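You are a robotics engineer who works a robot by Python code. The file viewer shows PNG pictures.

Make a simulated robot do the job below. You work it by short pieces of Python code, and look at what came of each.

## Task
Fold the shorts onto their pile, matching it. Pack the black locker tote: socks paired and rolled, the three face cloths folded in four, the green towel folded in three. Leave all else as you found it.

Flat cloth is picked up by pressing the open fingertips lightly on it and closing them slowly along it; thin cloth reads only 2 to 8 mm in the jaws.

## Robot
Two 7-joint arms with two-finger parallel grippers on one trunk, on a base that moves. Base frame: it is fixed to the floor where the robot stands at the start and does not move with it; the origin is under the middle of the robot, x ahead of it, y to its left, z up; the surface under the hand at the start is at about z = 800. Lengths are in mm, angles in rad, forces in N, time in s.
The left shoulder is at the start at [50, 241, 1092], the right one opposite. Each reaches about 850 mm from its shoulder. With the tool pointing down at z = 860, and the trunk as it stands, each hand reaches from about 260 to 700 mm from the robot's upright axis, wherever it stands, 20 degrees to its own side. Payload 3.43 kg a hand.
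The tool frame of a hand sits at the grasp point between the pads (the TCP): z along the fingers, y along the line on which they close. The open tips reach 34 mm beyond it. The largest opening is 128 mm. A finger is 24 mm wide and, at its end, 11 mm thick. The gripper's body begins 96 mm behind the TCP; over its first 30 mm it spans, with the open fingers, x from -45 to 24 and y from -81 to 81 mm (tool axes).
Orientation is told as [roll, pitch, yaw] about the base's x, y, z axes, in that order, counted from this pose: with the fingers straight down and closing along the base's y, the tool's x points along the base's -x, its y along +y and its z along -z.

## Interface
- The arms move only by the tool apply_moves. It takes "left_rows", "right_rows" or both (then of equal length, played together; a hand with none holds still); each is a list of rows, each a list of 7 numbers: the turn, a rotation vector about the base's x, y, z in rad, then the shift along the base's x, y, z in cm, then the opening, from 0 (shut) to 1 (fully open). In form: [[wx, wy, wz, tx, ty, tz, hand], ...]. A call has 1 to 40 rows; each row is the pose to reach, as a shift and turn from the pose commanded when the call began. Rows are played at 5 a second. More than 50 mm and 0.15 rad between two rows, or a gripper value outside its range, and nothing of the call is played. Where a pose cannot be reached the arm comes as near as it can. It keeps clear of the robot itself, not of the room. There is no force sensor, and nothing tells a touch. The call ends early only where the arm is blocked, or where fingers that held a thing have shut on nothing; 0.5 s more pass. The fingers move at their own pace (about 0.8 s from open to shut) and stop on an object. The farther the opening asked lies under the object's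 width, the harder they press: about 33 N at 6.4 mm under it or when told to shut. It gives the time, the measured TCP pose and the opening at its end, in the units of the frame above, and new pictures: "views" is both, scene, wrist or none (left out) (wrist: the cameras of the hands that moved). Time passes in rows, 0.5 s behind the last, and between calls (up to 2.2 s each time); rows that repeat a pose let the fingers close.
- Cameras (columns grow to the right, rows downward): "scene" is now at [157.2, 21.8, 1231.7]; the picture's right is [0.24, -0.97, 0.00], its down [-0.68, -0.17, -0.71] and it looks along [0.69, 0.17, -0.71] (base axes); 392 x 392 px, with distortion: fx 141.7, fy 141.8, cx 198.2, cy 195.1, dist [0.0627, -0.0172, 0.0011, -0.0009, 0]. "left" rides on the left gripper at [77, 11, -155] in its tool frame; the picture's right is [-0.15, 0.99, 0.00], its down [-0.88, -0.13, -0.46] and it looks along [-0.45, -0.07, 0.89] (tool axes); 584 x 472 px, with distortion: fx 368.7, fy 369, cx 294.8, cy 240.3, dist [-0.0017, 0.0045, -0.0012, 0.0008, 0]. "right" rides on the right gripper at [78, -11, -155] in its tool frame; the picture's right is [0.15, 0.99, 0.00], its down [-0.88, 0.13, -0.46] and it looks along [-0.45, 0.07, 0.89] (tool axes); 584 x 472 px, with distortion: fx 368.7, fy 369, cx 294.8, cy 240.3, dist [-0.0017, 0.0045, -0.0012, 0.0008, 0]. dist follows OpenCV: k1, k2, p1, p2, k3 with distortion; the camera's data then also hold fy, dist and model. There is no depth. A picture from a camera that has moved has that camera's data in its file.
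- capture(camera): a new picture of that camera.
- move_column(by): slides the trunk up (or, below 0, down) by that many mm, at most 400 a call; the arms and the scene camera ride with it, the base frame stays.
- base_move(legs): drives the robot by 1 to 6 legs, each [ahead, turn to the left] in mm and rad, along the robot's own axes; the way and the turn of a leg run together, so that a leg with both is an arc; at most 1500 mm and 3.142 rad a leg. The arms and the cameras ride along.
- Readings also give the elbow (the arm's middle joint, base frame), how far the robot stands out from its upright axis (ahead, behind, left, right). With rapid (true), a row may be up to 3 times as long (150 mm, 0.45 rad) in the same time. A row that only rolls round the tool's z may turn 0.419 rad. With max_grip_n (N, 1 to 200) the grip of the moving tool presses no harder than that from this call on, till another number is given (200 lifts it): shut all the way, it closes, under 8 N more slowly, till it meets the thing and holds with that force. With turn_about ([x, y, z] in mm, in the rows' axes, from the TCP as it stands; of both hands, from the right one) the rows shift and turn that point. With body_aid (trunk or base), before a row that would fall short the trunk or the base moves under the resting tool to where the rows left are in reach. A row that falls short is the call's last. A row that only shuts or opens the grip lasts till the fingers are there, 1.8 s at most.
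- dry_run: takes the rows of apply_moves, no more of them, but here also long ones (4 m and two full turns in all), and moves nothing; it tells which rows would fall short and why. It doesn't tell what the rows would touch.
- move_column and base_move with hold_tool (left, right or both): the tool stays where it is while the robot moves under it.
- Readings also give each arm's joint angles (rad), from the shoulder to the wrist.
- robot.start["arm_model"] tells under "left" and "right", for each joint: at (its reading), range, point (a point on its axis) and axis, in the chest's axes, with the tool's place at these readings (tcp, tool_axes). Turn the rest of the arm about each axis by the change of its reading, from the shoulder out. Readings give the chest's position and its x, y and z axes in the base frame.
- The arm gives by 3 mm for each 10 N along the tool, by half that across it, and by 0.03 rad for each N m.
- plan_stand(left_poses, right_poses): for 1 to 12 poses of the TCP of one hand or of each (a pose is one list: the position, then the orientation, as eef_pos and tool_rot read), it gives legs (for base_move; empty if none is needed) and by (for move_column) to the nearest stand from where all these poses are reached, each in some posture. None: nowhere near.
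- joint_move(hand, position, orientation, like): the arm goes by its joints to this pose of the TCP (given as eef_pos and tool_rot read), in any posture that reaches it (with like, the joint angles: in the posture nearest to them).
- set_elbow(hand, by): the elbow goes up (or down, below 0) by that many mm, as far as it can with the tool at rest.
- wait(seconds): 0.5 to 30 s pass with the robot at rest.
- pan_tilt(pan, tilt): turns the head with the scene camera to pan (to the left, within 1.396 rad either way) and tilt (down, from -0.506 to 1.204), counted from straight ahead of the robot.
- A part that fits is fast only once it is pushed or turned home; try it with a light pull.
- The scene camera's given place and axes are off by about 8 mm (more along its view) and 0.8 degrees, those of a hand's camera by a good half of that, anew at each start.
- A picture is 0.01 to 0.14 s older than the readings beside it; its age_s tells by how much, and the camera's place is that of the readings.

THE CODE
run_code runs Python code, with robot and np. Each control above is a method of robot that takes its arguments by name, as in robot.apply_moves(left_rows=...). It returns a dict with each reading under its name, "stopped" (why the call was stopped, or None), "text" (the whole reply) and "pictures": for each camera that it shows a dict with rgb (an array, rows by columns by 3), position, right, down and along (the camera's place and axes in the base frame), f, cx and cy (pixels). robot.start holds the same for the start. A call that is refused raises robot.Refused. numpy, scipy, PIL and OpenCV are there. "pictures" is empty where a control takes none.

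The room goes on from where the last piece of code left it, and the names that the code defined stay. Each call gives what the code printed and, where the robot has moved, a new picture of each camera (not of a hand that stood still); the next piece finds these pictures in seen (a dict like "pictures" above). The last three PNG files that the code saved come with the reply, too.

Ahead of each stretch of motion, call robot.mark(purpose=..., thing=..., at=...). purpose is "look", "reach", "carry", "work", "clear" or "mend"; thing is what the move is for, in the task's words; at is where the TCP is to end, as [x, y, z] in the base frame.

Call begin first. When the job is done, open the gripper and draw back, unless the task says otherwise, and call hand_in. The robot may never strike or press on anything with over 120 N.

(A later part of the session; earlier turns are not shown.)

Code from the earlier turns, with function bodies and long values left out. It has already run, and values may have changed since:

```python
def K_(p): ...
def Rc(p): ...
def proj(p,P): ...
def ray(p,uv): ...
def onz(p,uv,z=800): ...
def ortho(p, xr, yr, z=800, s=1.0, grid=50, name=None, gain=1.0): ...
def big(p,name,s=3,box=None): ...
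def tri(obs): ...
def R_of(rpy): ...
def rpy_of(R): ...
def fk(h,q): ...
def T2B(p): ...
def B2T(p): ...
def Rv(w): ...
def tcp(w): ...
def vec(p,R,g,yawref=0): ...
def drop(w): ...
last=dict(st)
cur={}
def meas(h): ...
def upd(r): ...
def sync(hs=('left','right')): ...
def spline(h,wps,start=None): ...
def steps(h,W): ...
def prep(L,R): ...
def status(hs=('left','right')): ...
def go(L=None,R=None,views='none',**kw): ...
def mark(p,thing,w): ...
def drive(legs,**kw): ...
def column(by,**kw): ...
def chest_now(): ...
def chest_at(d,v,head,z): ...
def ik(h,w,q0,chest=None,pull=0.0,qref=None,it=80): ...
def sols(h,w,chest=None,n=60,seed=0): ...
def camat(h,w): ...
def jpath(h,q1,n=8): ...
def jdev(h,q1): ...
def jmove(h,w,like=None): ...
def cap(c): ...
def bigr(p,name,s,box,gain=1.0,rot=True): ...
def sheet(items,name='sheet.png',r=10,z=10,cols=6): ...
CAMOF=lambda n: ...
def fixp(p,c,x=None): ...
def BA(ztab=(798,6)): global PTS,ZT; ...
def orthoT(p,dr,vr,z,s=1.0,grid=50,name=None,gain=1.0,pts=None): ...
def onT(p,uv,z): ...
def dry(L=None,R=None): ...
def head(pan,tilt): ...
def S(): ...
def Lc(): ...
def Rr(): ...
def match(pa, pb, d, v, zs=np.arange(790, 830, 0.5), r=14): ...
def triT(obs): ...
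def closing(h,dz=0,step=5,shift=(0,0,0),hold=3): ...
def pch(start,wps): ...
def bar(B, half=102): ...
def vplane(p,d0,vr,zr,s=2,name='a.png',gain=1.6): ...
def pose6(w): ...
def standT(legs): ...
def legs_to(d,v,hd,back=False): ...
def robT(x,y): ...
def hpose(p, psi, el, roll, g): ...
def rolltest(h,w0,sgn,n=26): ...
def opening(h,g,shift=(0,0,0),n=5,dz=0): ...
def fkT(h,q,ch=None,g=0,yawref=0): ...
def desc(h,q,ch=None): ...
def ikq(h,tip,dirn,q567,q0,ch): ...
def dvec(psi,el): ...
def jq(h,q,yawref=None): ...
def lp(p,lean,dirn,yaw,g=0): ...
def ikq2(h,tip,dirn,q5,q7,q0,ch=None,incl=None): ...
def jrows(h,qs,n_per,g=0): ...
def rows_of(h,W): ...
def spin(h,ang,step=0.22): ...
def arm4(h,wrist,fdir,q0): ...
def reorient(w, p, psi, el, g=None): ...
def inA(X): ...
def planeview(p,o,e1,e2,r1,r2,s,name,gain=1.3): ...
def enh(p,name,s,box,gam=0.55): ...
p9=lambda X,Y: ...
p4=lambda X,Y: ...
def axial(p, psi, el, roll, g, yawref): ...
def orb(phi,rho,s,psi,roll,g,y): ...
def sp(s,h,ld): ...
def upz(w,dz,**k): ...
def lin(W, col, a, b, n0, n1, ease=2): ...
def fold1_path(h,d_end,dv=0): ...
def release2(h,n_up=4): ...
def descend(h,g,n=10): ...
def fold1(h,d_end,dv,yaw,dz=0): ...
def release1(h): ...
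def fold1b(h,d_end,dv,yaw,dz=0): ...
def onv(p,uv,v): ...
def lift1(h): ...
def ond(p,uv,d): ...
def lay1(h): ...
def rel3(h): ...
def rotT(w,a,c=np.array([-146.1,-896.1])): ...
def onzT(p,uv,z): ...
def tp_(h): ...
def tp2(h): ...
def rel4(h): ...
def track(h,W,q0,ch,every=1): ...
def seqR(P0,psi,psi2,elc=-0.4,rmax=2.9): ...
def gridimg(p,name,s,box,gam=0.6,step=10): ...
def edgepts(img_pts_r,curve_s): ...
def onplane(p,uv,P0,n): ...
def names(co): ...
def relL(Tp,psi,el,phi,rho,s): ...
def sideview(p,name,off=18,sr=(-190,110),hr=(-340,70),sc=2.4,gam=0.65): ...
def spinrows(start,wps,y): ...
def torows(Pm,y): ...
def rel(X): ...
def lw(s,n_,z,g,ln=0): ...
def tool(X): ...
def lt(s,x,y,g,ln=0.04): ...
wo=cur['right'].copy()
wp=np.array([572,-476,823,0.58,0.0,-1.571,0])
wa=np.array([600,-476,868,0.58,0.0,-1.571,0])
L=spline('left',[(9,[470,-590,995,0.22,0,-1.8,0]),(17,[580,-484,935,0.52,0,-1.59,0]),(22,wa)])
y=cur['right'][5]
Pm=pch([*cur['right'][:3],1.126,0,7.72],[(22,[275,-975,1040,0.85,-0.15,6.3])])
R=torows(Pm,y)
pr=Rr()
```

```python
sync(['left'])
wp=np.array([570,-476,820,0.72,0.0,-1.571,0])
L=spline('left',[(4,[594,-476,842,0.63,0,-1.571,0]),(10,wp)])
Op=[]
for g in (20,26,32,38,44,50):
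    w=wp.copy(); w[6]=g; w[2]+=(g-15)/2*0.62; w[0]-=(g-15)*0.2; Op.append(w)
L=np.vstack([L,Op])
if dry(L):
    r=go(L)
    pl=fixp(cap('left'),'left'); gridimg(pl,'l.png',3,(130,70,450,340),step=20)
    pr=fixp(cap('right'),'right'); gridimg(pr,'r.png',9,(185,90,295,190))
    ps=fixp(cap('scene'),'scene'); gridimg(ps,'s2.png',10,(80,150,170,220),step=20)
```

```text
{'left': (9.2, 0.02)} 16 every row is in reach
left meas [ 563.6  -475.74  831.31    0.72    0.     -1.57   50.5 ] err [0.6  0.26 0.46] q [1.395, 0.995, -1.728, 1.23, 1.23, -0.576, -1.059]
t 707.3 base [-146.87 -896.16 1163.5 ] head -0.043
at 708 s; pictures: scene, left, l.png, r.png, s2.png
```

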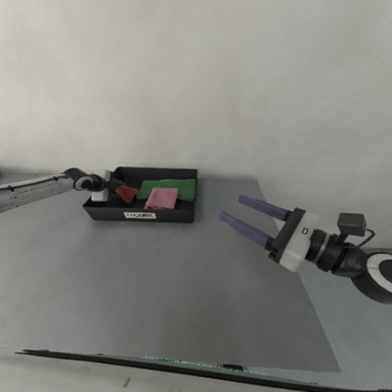

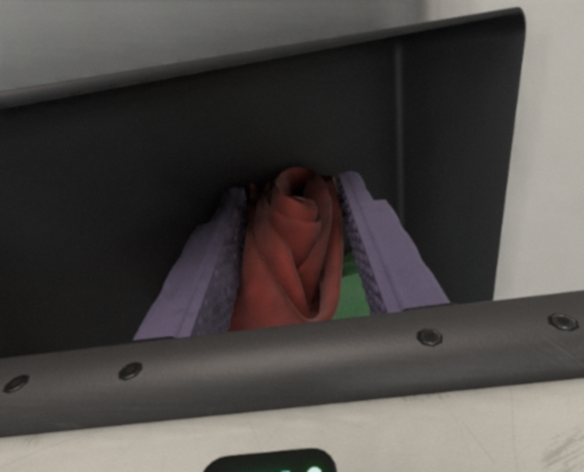

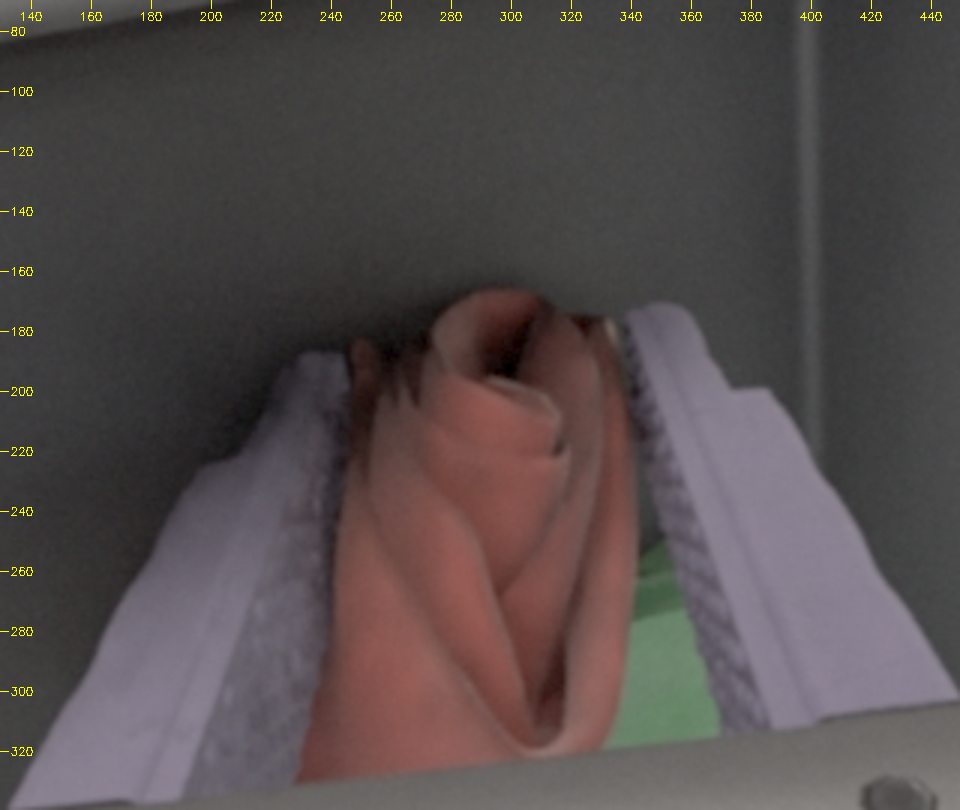

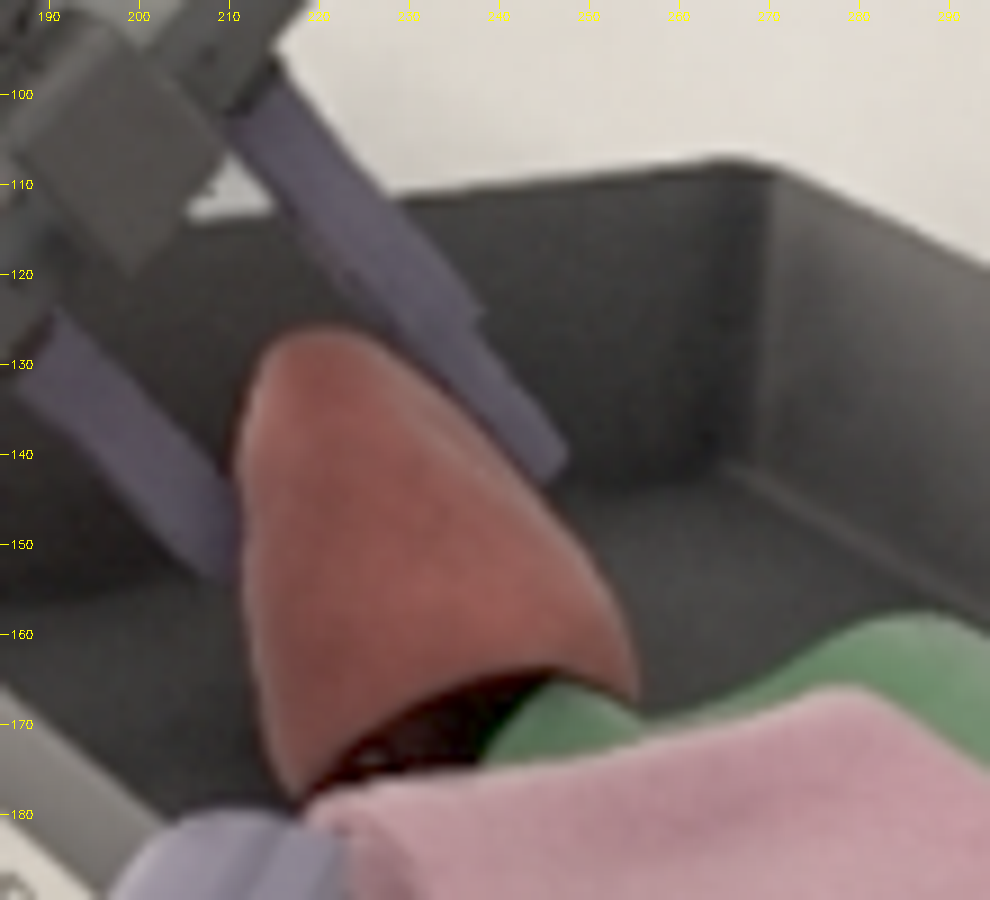

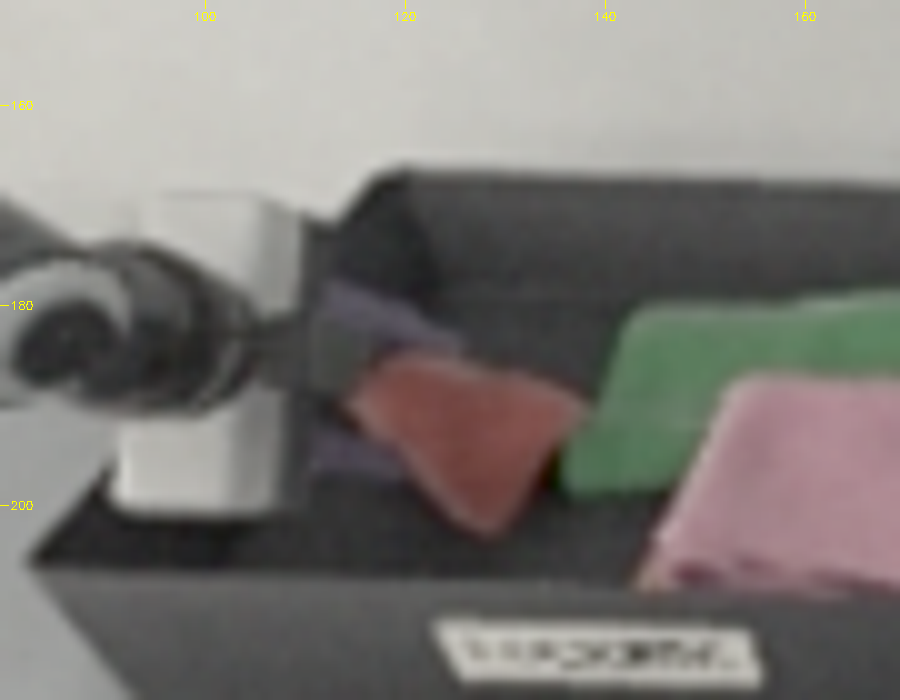

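```python
L=spline('left',[(5,[560,-458,835,0.72,0,-1.571,54]),(9,[548,-448,848,0.70,0,-1.571,58]),(14,[520,-450,890,0.6,0,-1.571,66]),(20,[505,-480,955,0.35,0,-1.571,80])])
if dry(L):
    mark('clear','rolled socks',L[-1])
    r=go(L)
    pl=fixp(cap('left'),'left'); gridimg(pl,'l.png',4,(180,60,420,300),step=20)
    pr=fixp(cap('right'),'right'); gridimg(pr,'r.png',9,(185,100,295,200))
    ps=fixp(cap('scene'),'scene'); gridimg(ps,'s2.png',10,(80,150,170,220),step=20)
```

```text
{'left': (16.9, 0.056)} 20 every row is in reach
left meas [ 505.11 -479.62  955.63    0.36    0.     -1.57   80.3 ] err [0.11 0.38 0.63] q [1.71, 0.958, -1.651, 1.175, 1.536, -1.288, -1.302]
t 712.0 base [-146.87 -896.16 1163.4 ] head -0.043
at 712 s; pictures: scene, left, l.png, r.png, s2.png
```

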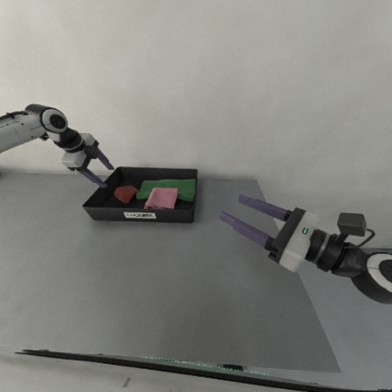

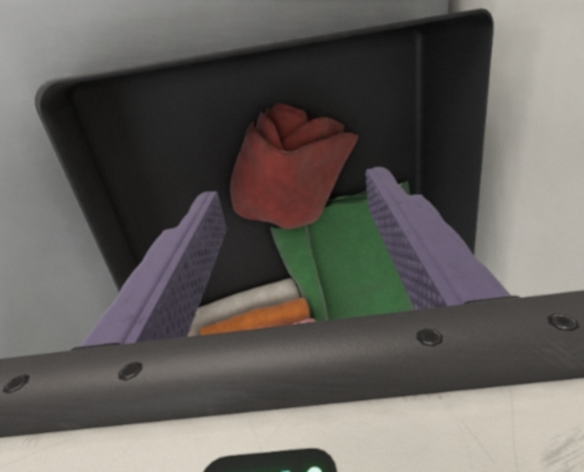

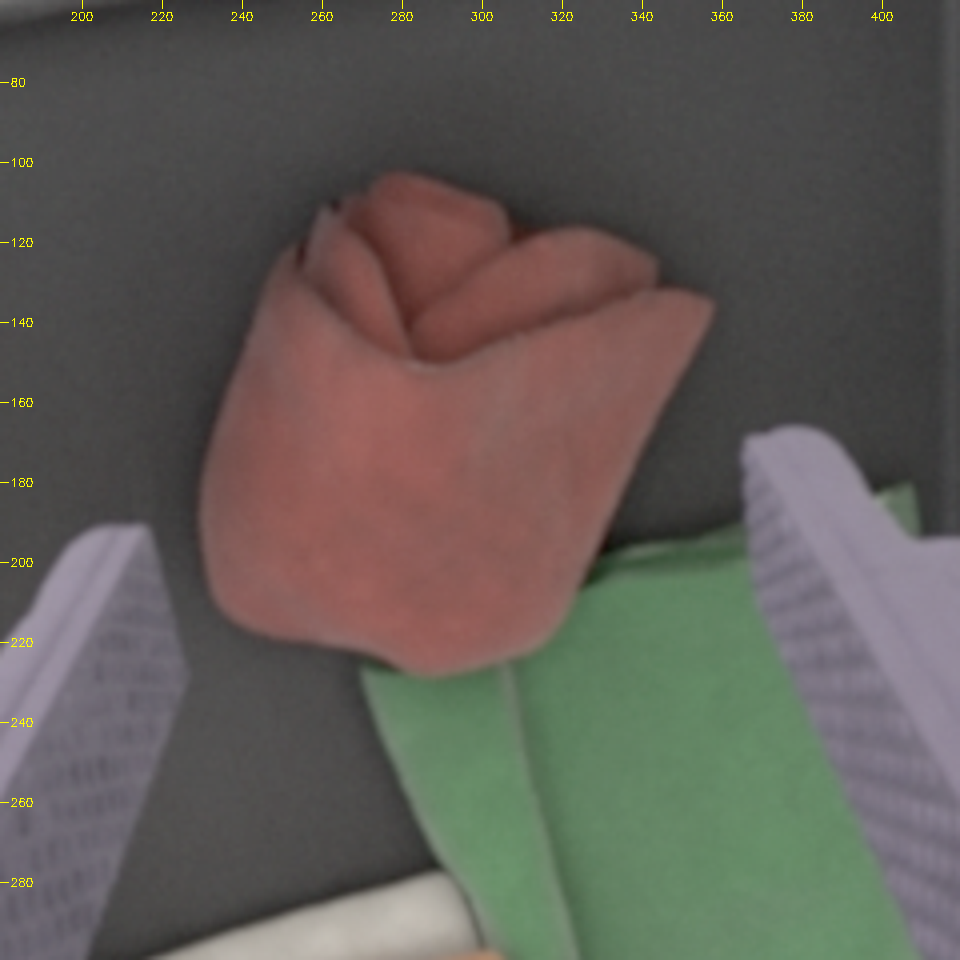

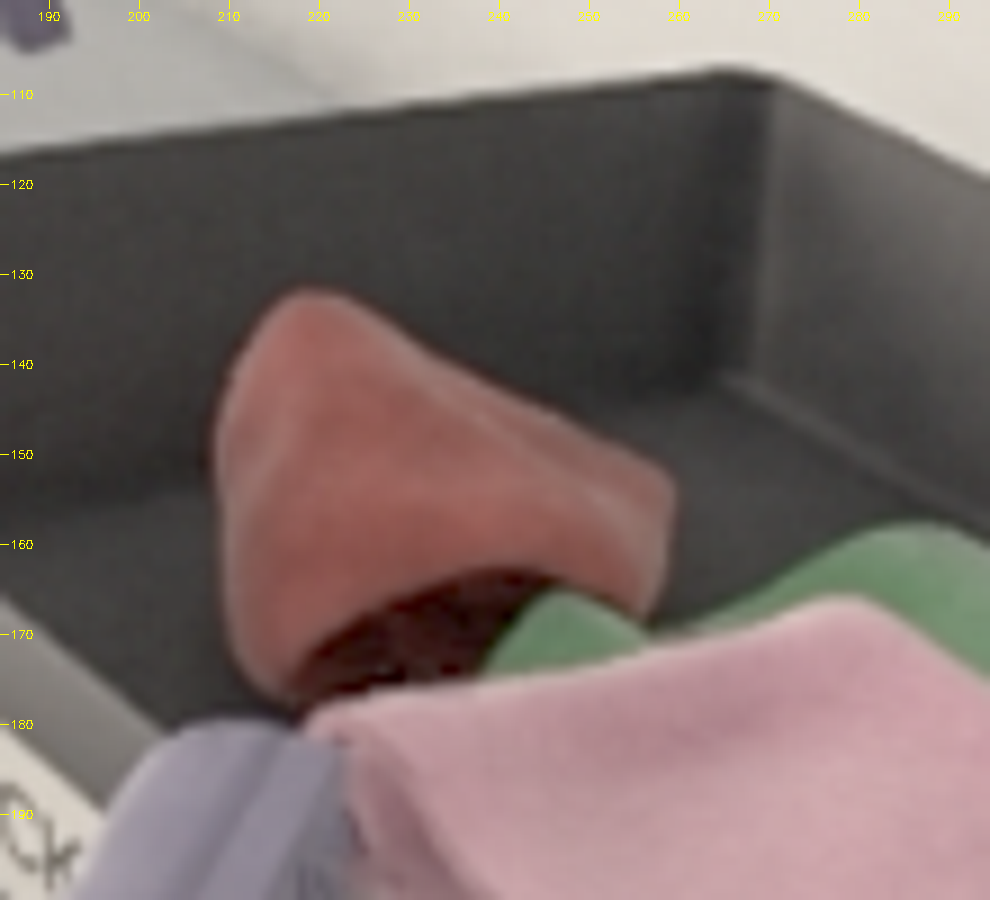

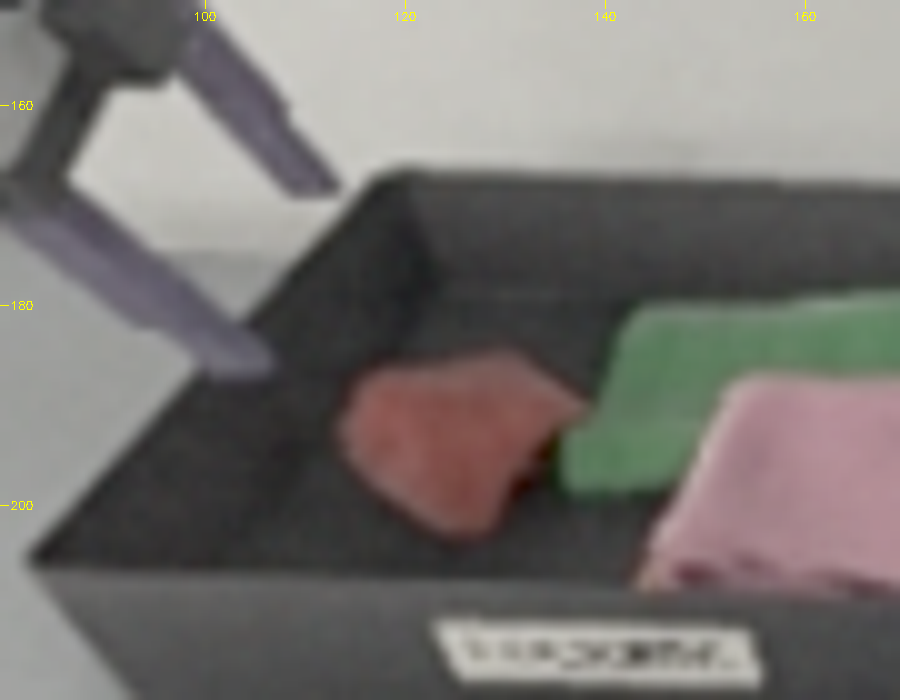

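```python
orthoT(pl,(440,680),(-620,-400),828,3.6,grid=20,name='o.png',gain=1.7)
print(triT([(pl,[285,151]),(pr,[219,132])]),triT([(pl,[357,136]),(pr,[259,153])]))
enh(pr,'r.png',3.4,(130,100,440,310),0.7)
enh(pr,'r2.png',6,(20,20,170,100),0.7)
```

```text
(array([ 530.68, -471.82,  873.9 ]), [array([1.1, 0.3]), array([-0.4,  0.1])]) (array([ 620.85, -487.3 ,  819.7 ]), [array([1.5, 0.4]), array([-0.6,  0.3])])
at 712 s; pictures: o.png, r.png, r2.png
```

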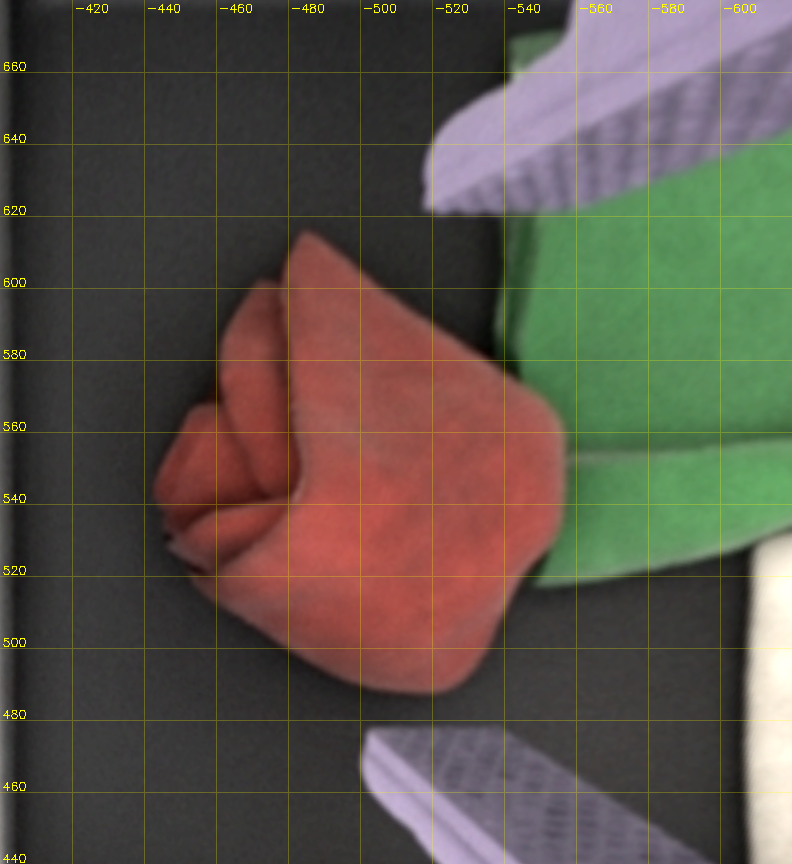

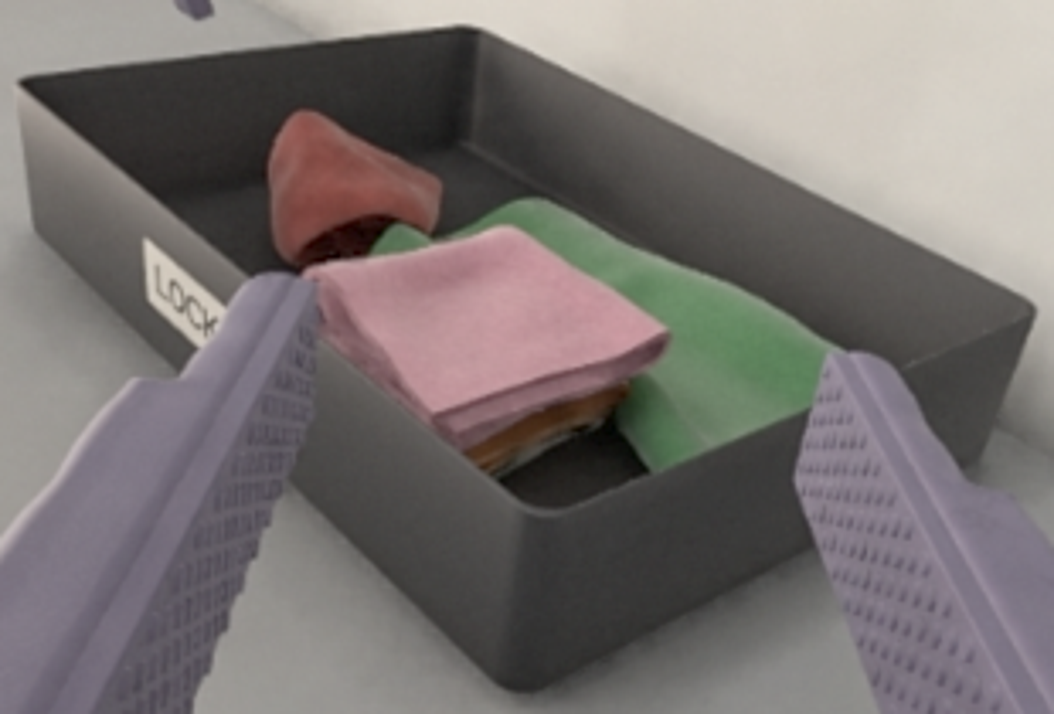

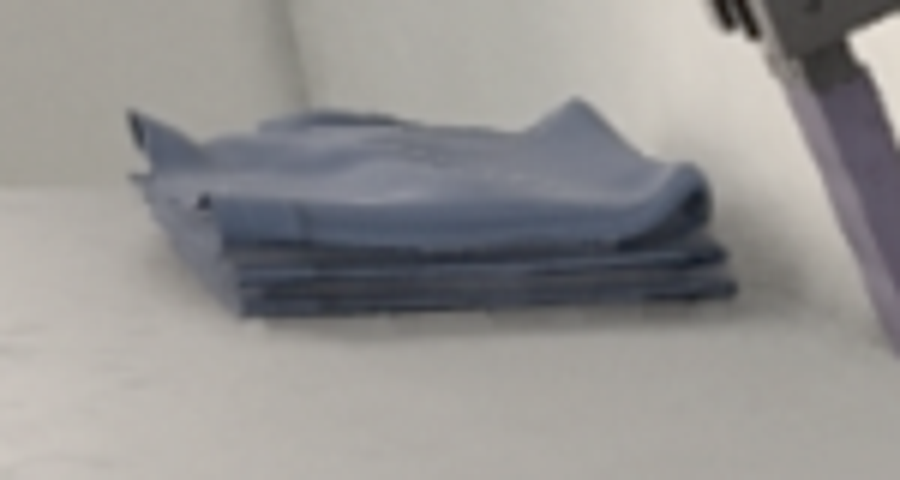

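```python
L=spline('left',[(10,[385,-545,1030,0.38,-0.05,-1.571,90])])
if dry(L):
    mark('clear','the black locker tote',L[-1])
    r=go(L)
    big(fixp(cap('scene'),'scene'),'s.png',7,(60,140,220,240))
```

```text
{'left': (23.0, 0.009)} 10 every row is in reach
left meas [ 385.13 -544.46 1030.63    0.39   -0.04   -1.56   89.3 ] err [0.13 0.54 0.63] q [1.895, 1.236, -1.588, 1.813, 1.553, -1.489, -0.941]
t 714.5 base [-146.96 -896.05 1163.4 ] head -0.043
at 714 s; pictures: scene, left, s.png
```

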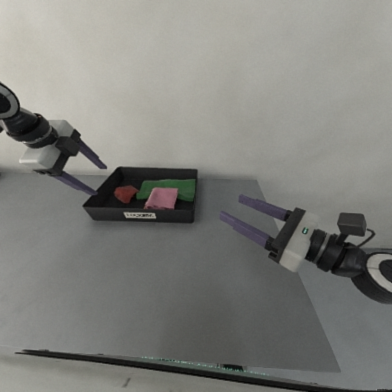

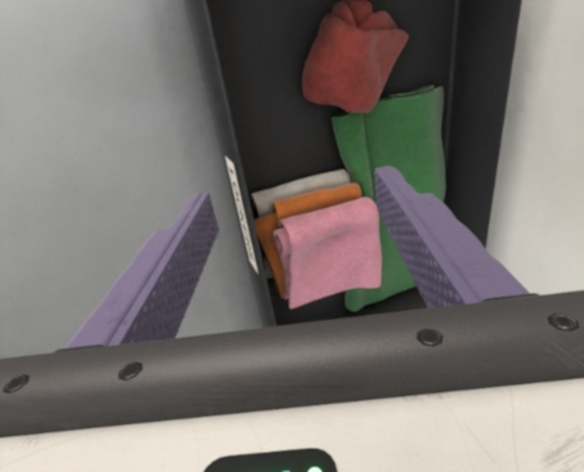

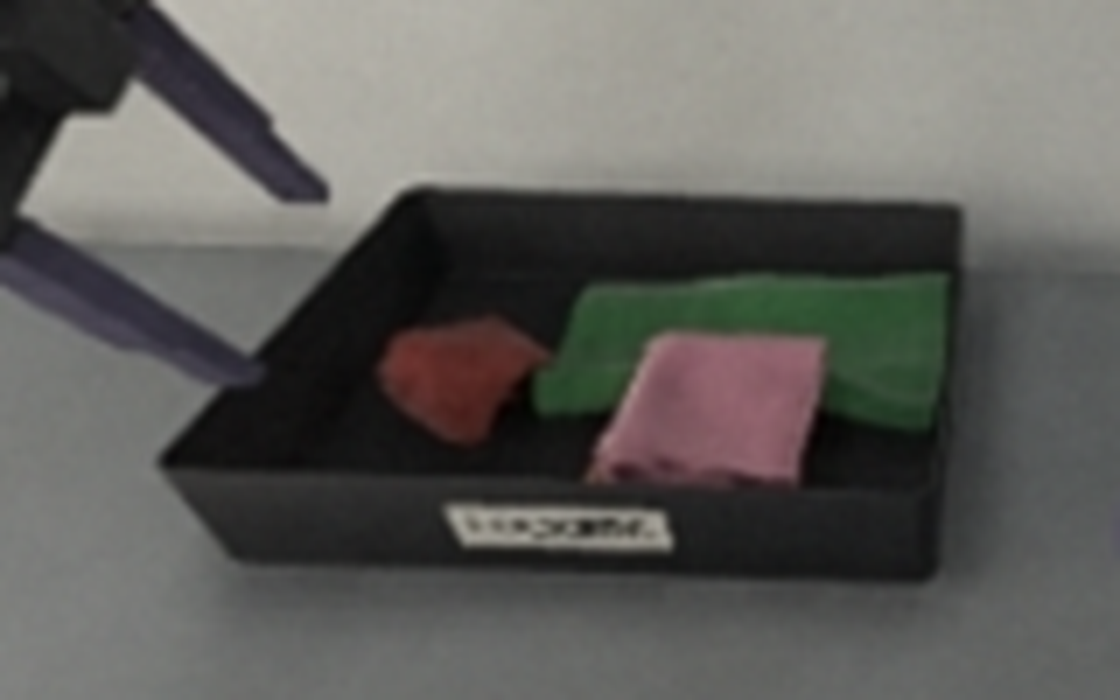

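Request:
hand_in()

```text
Handed in.
```

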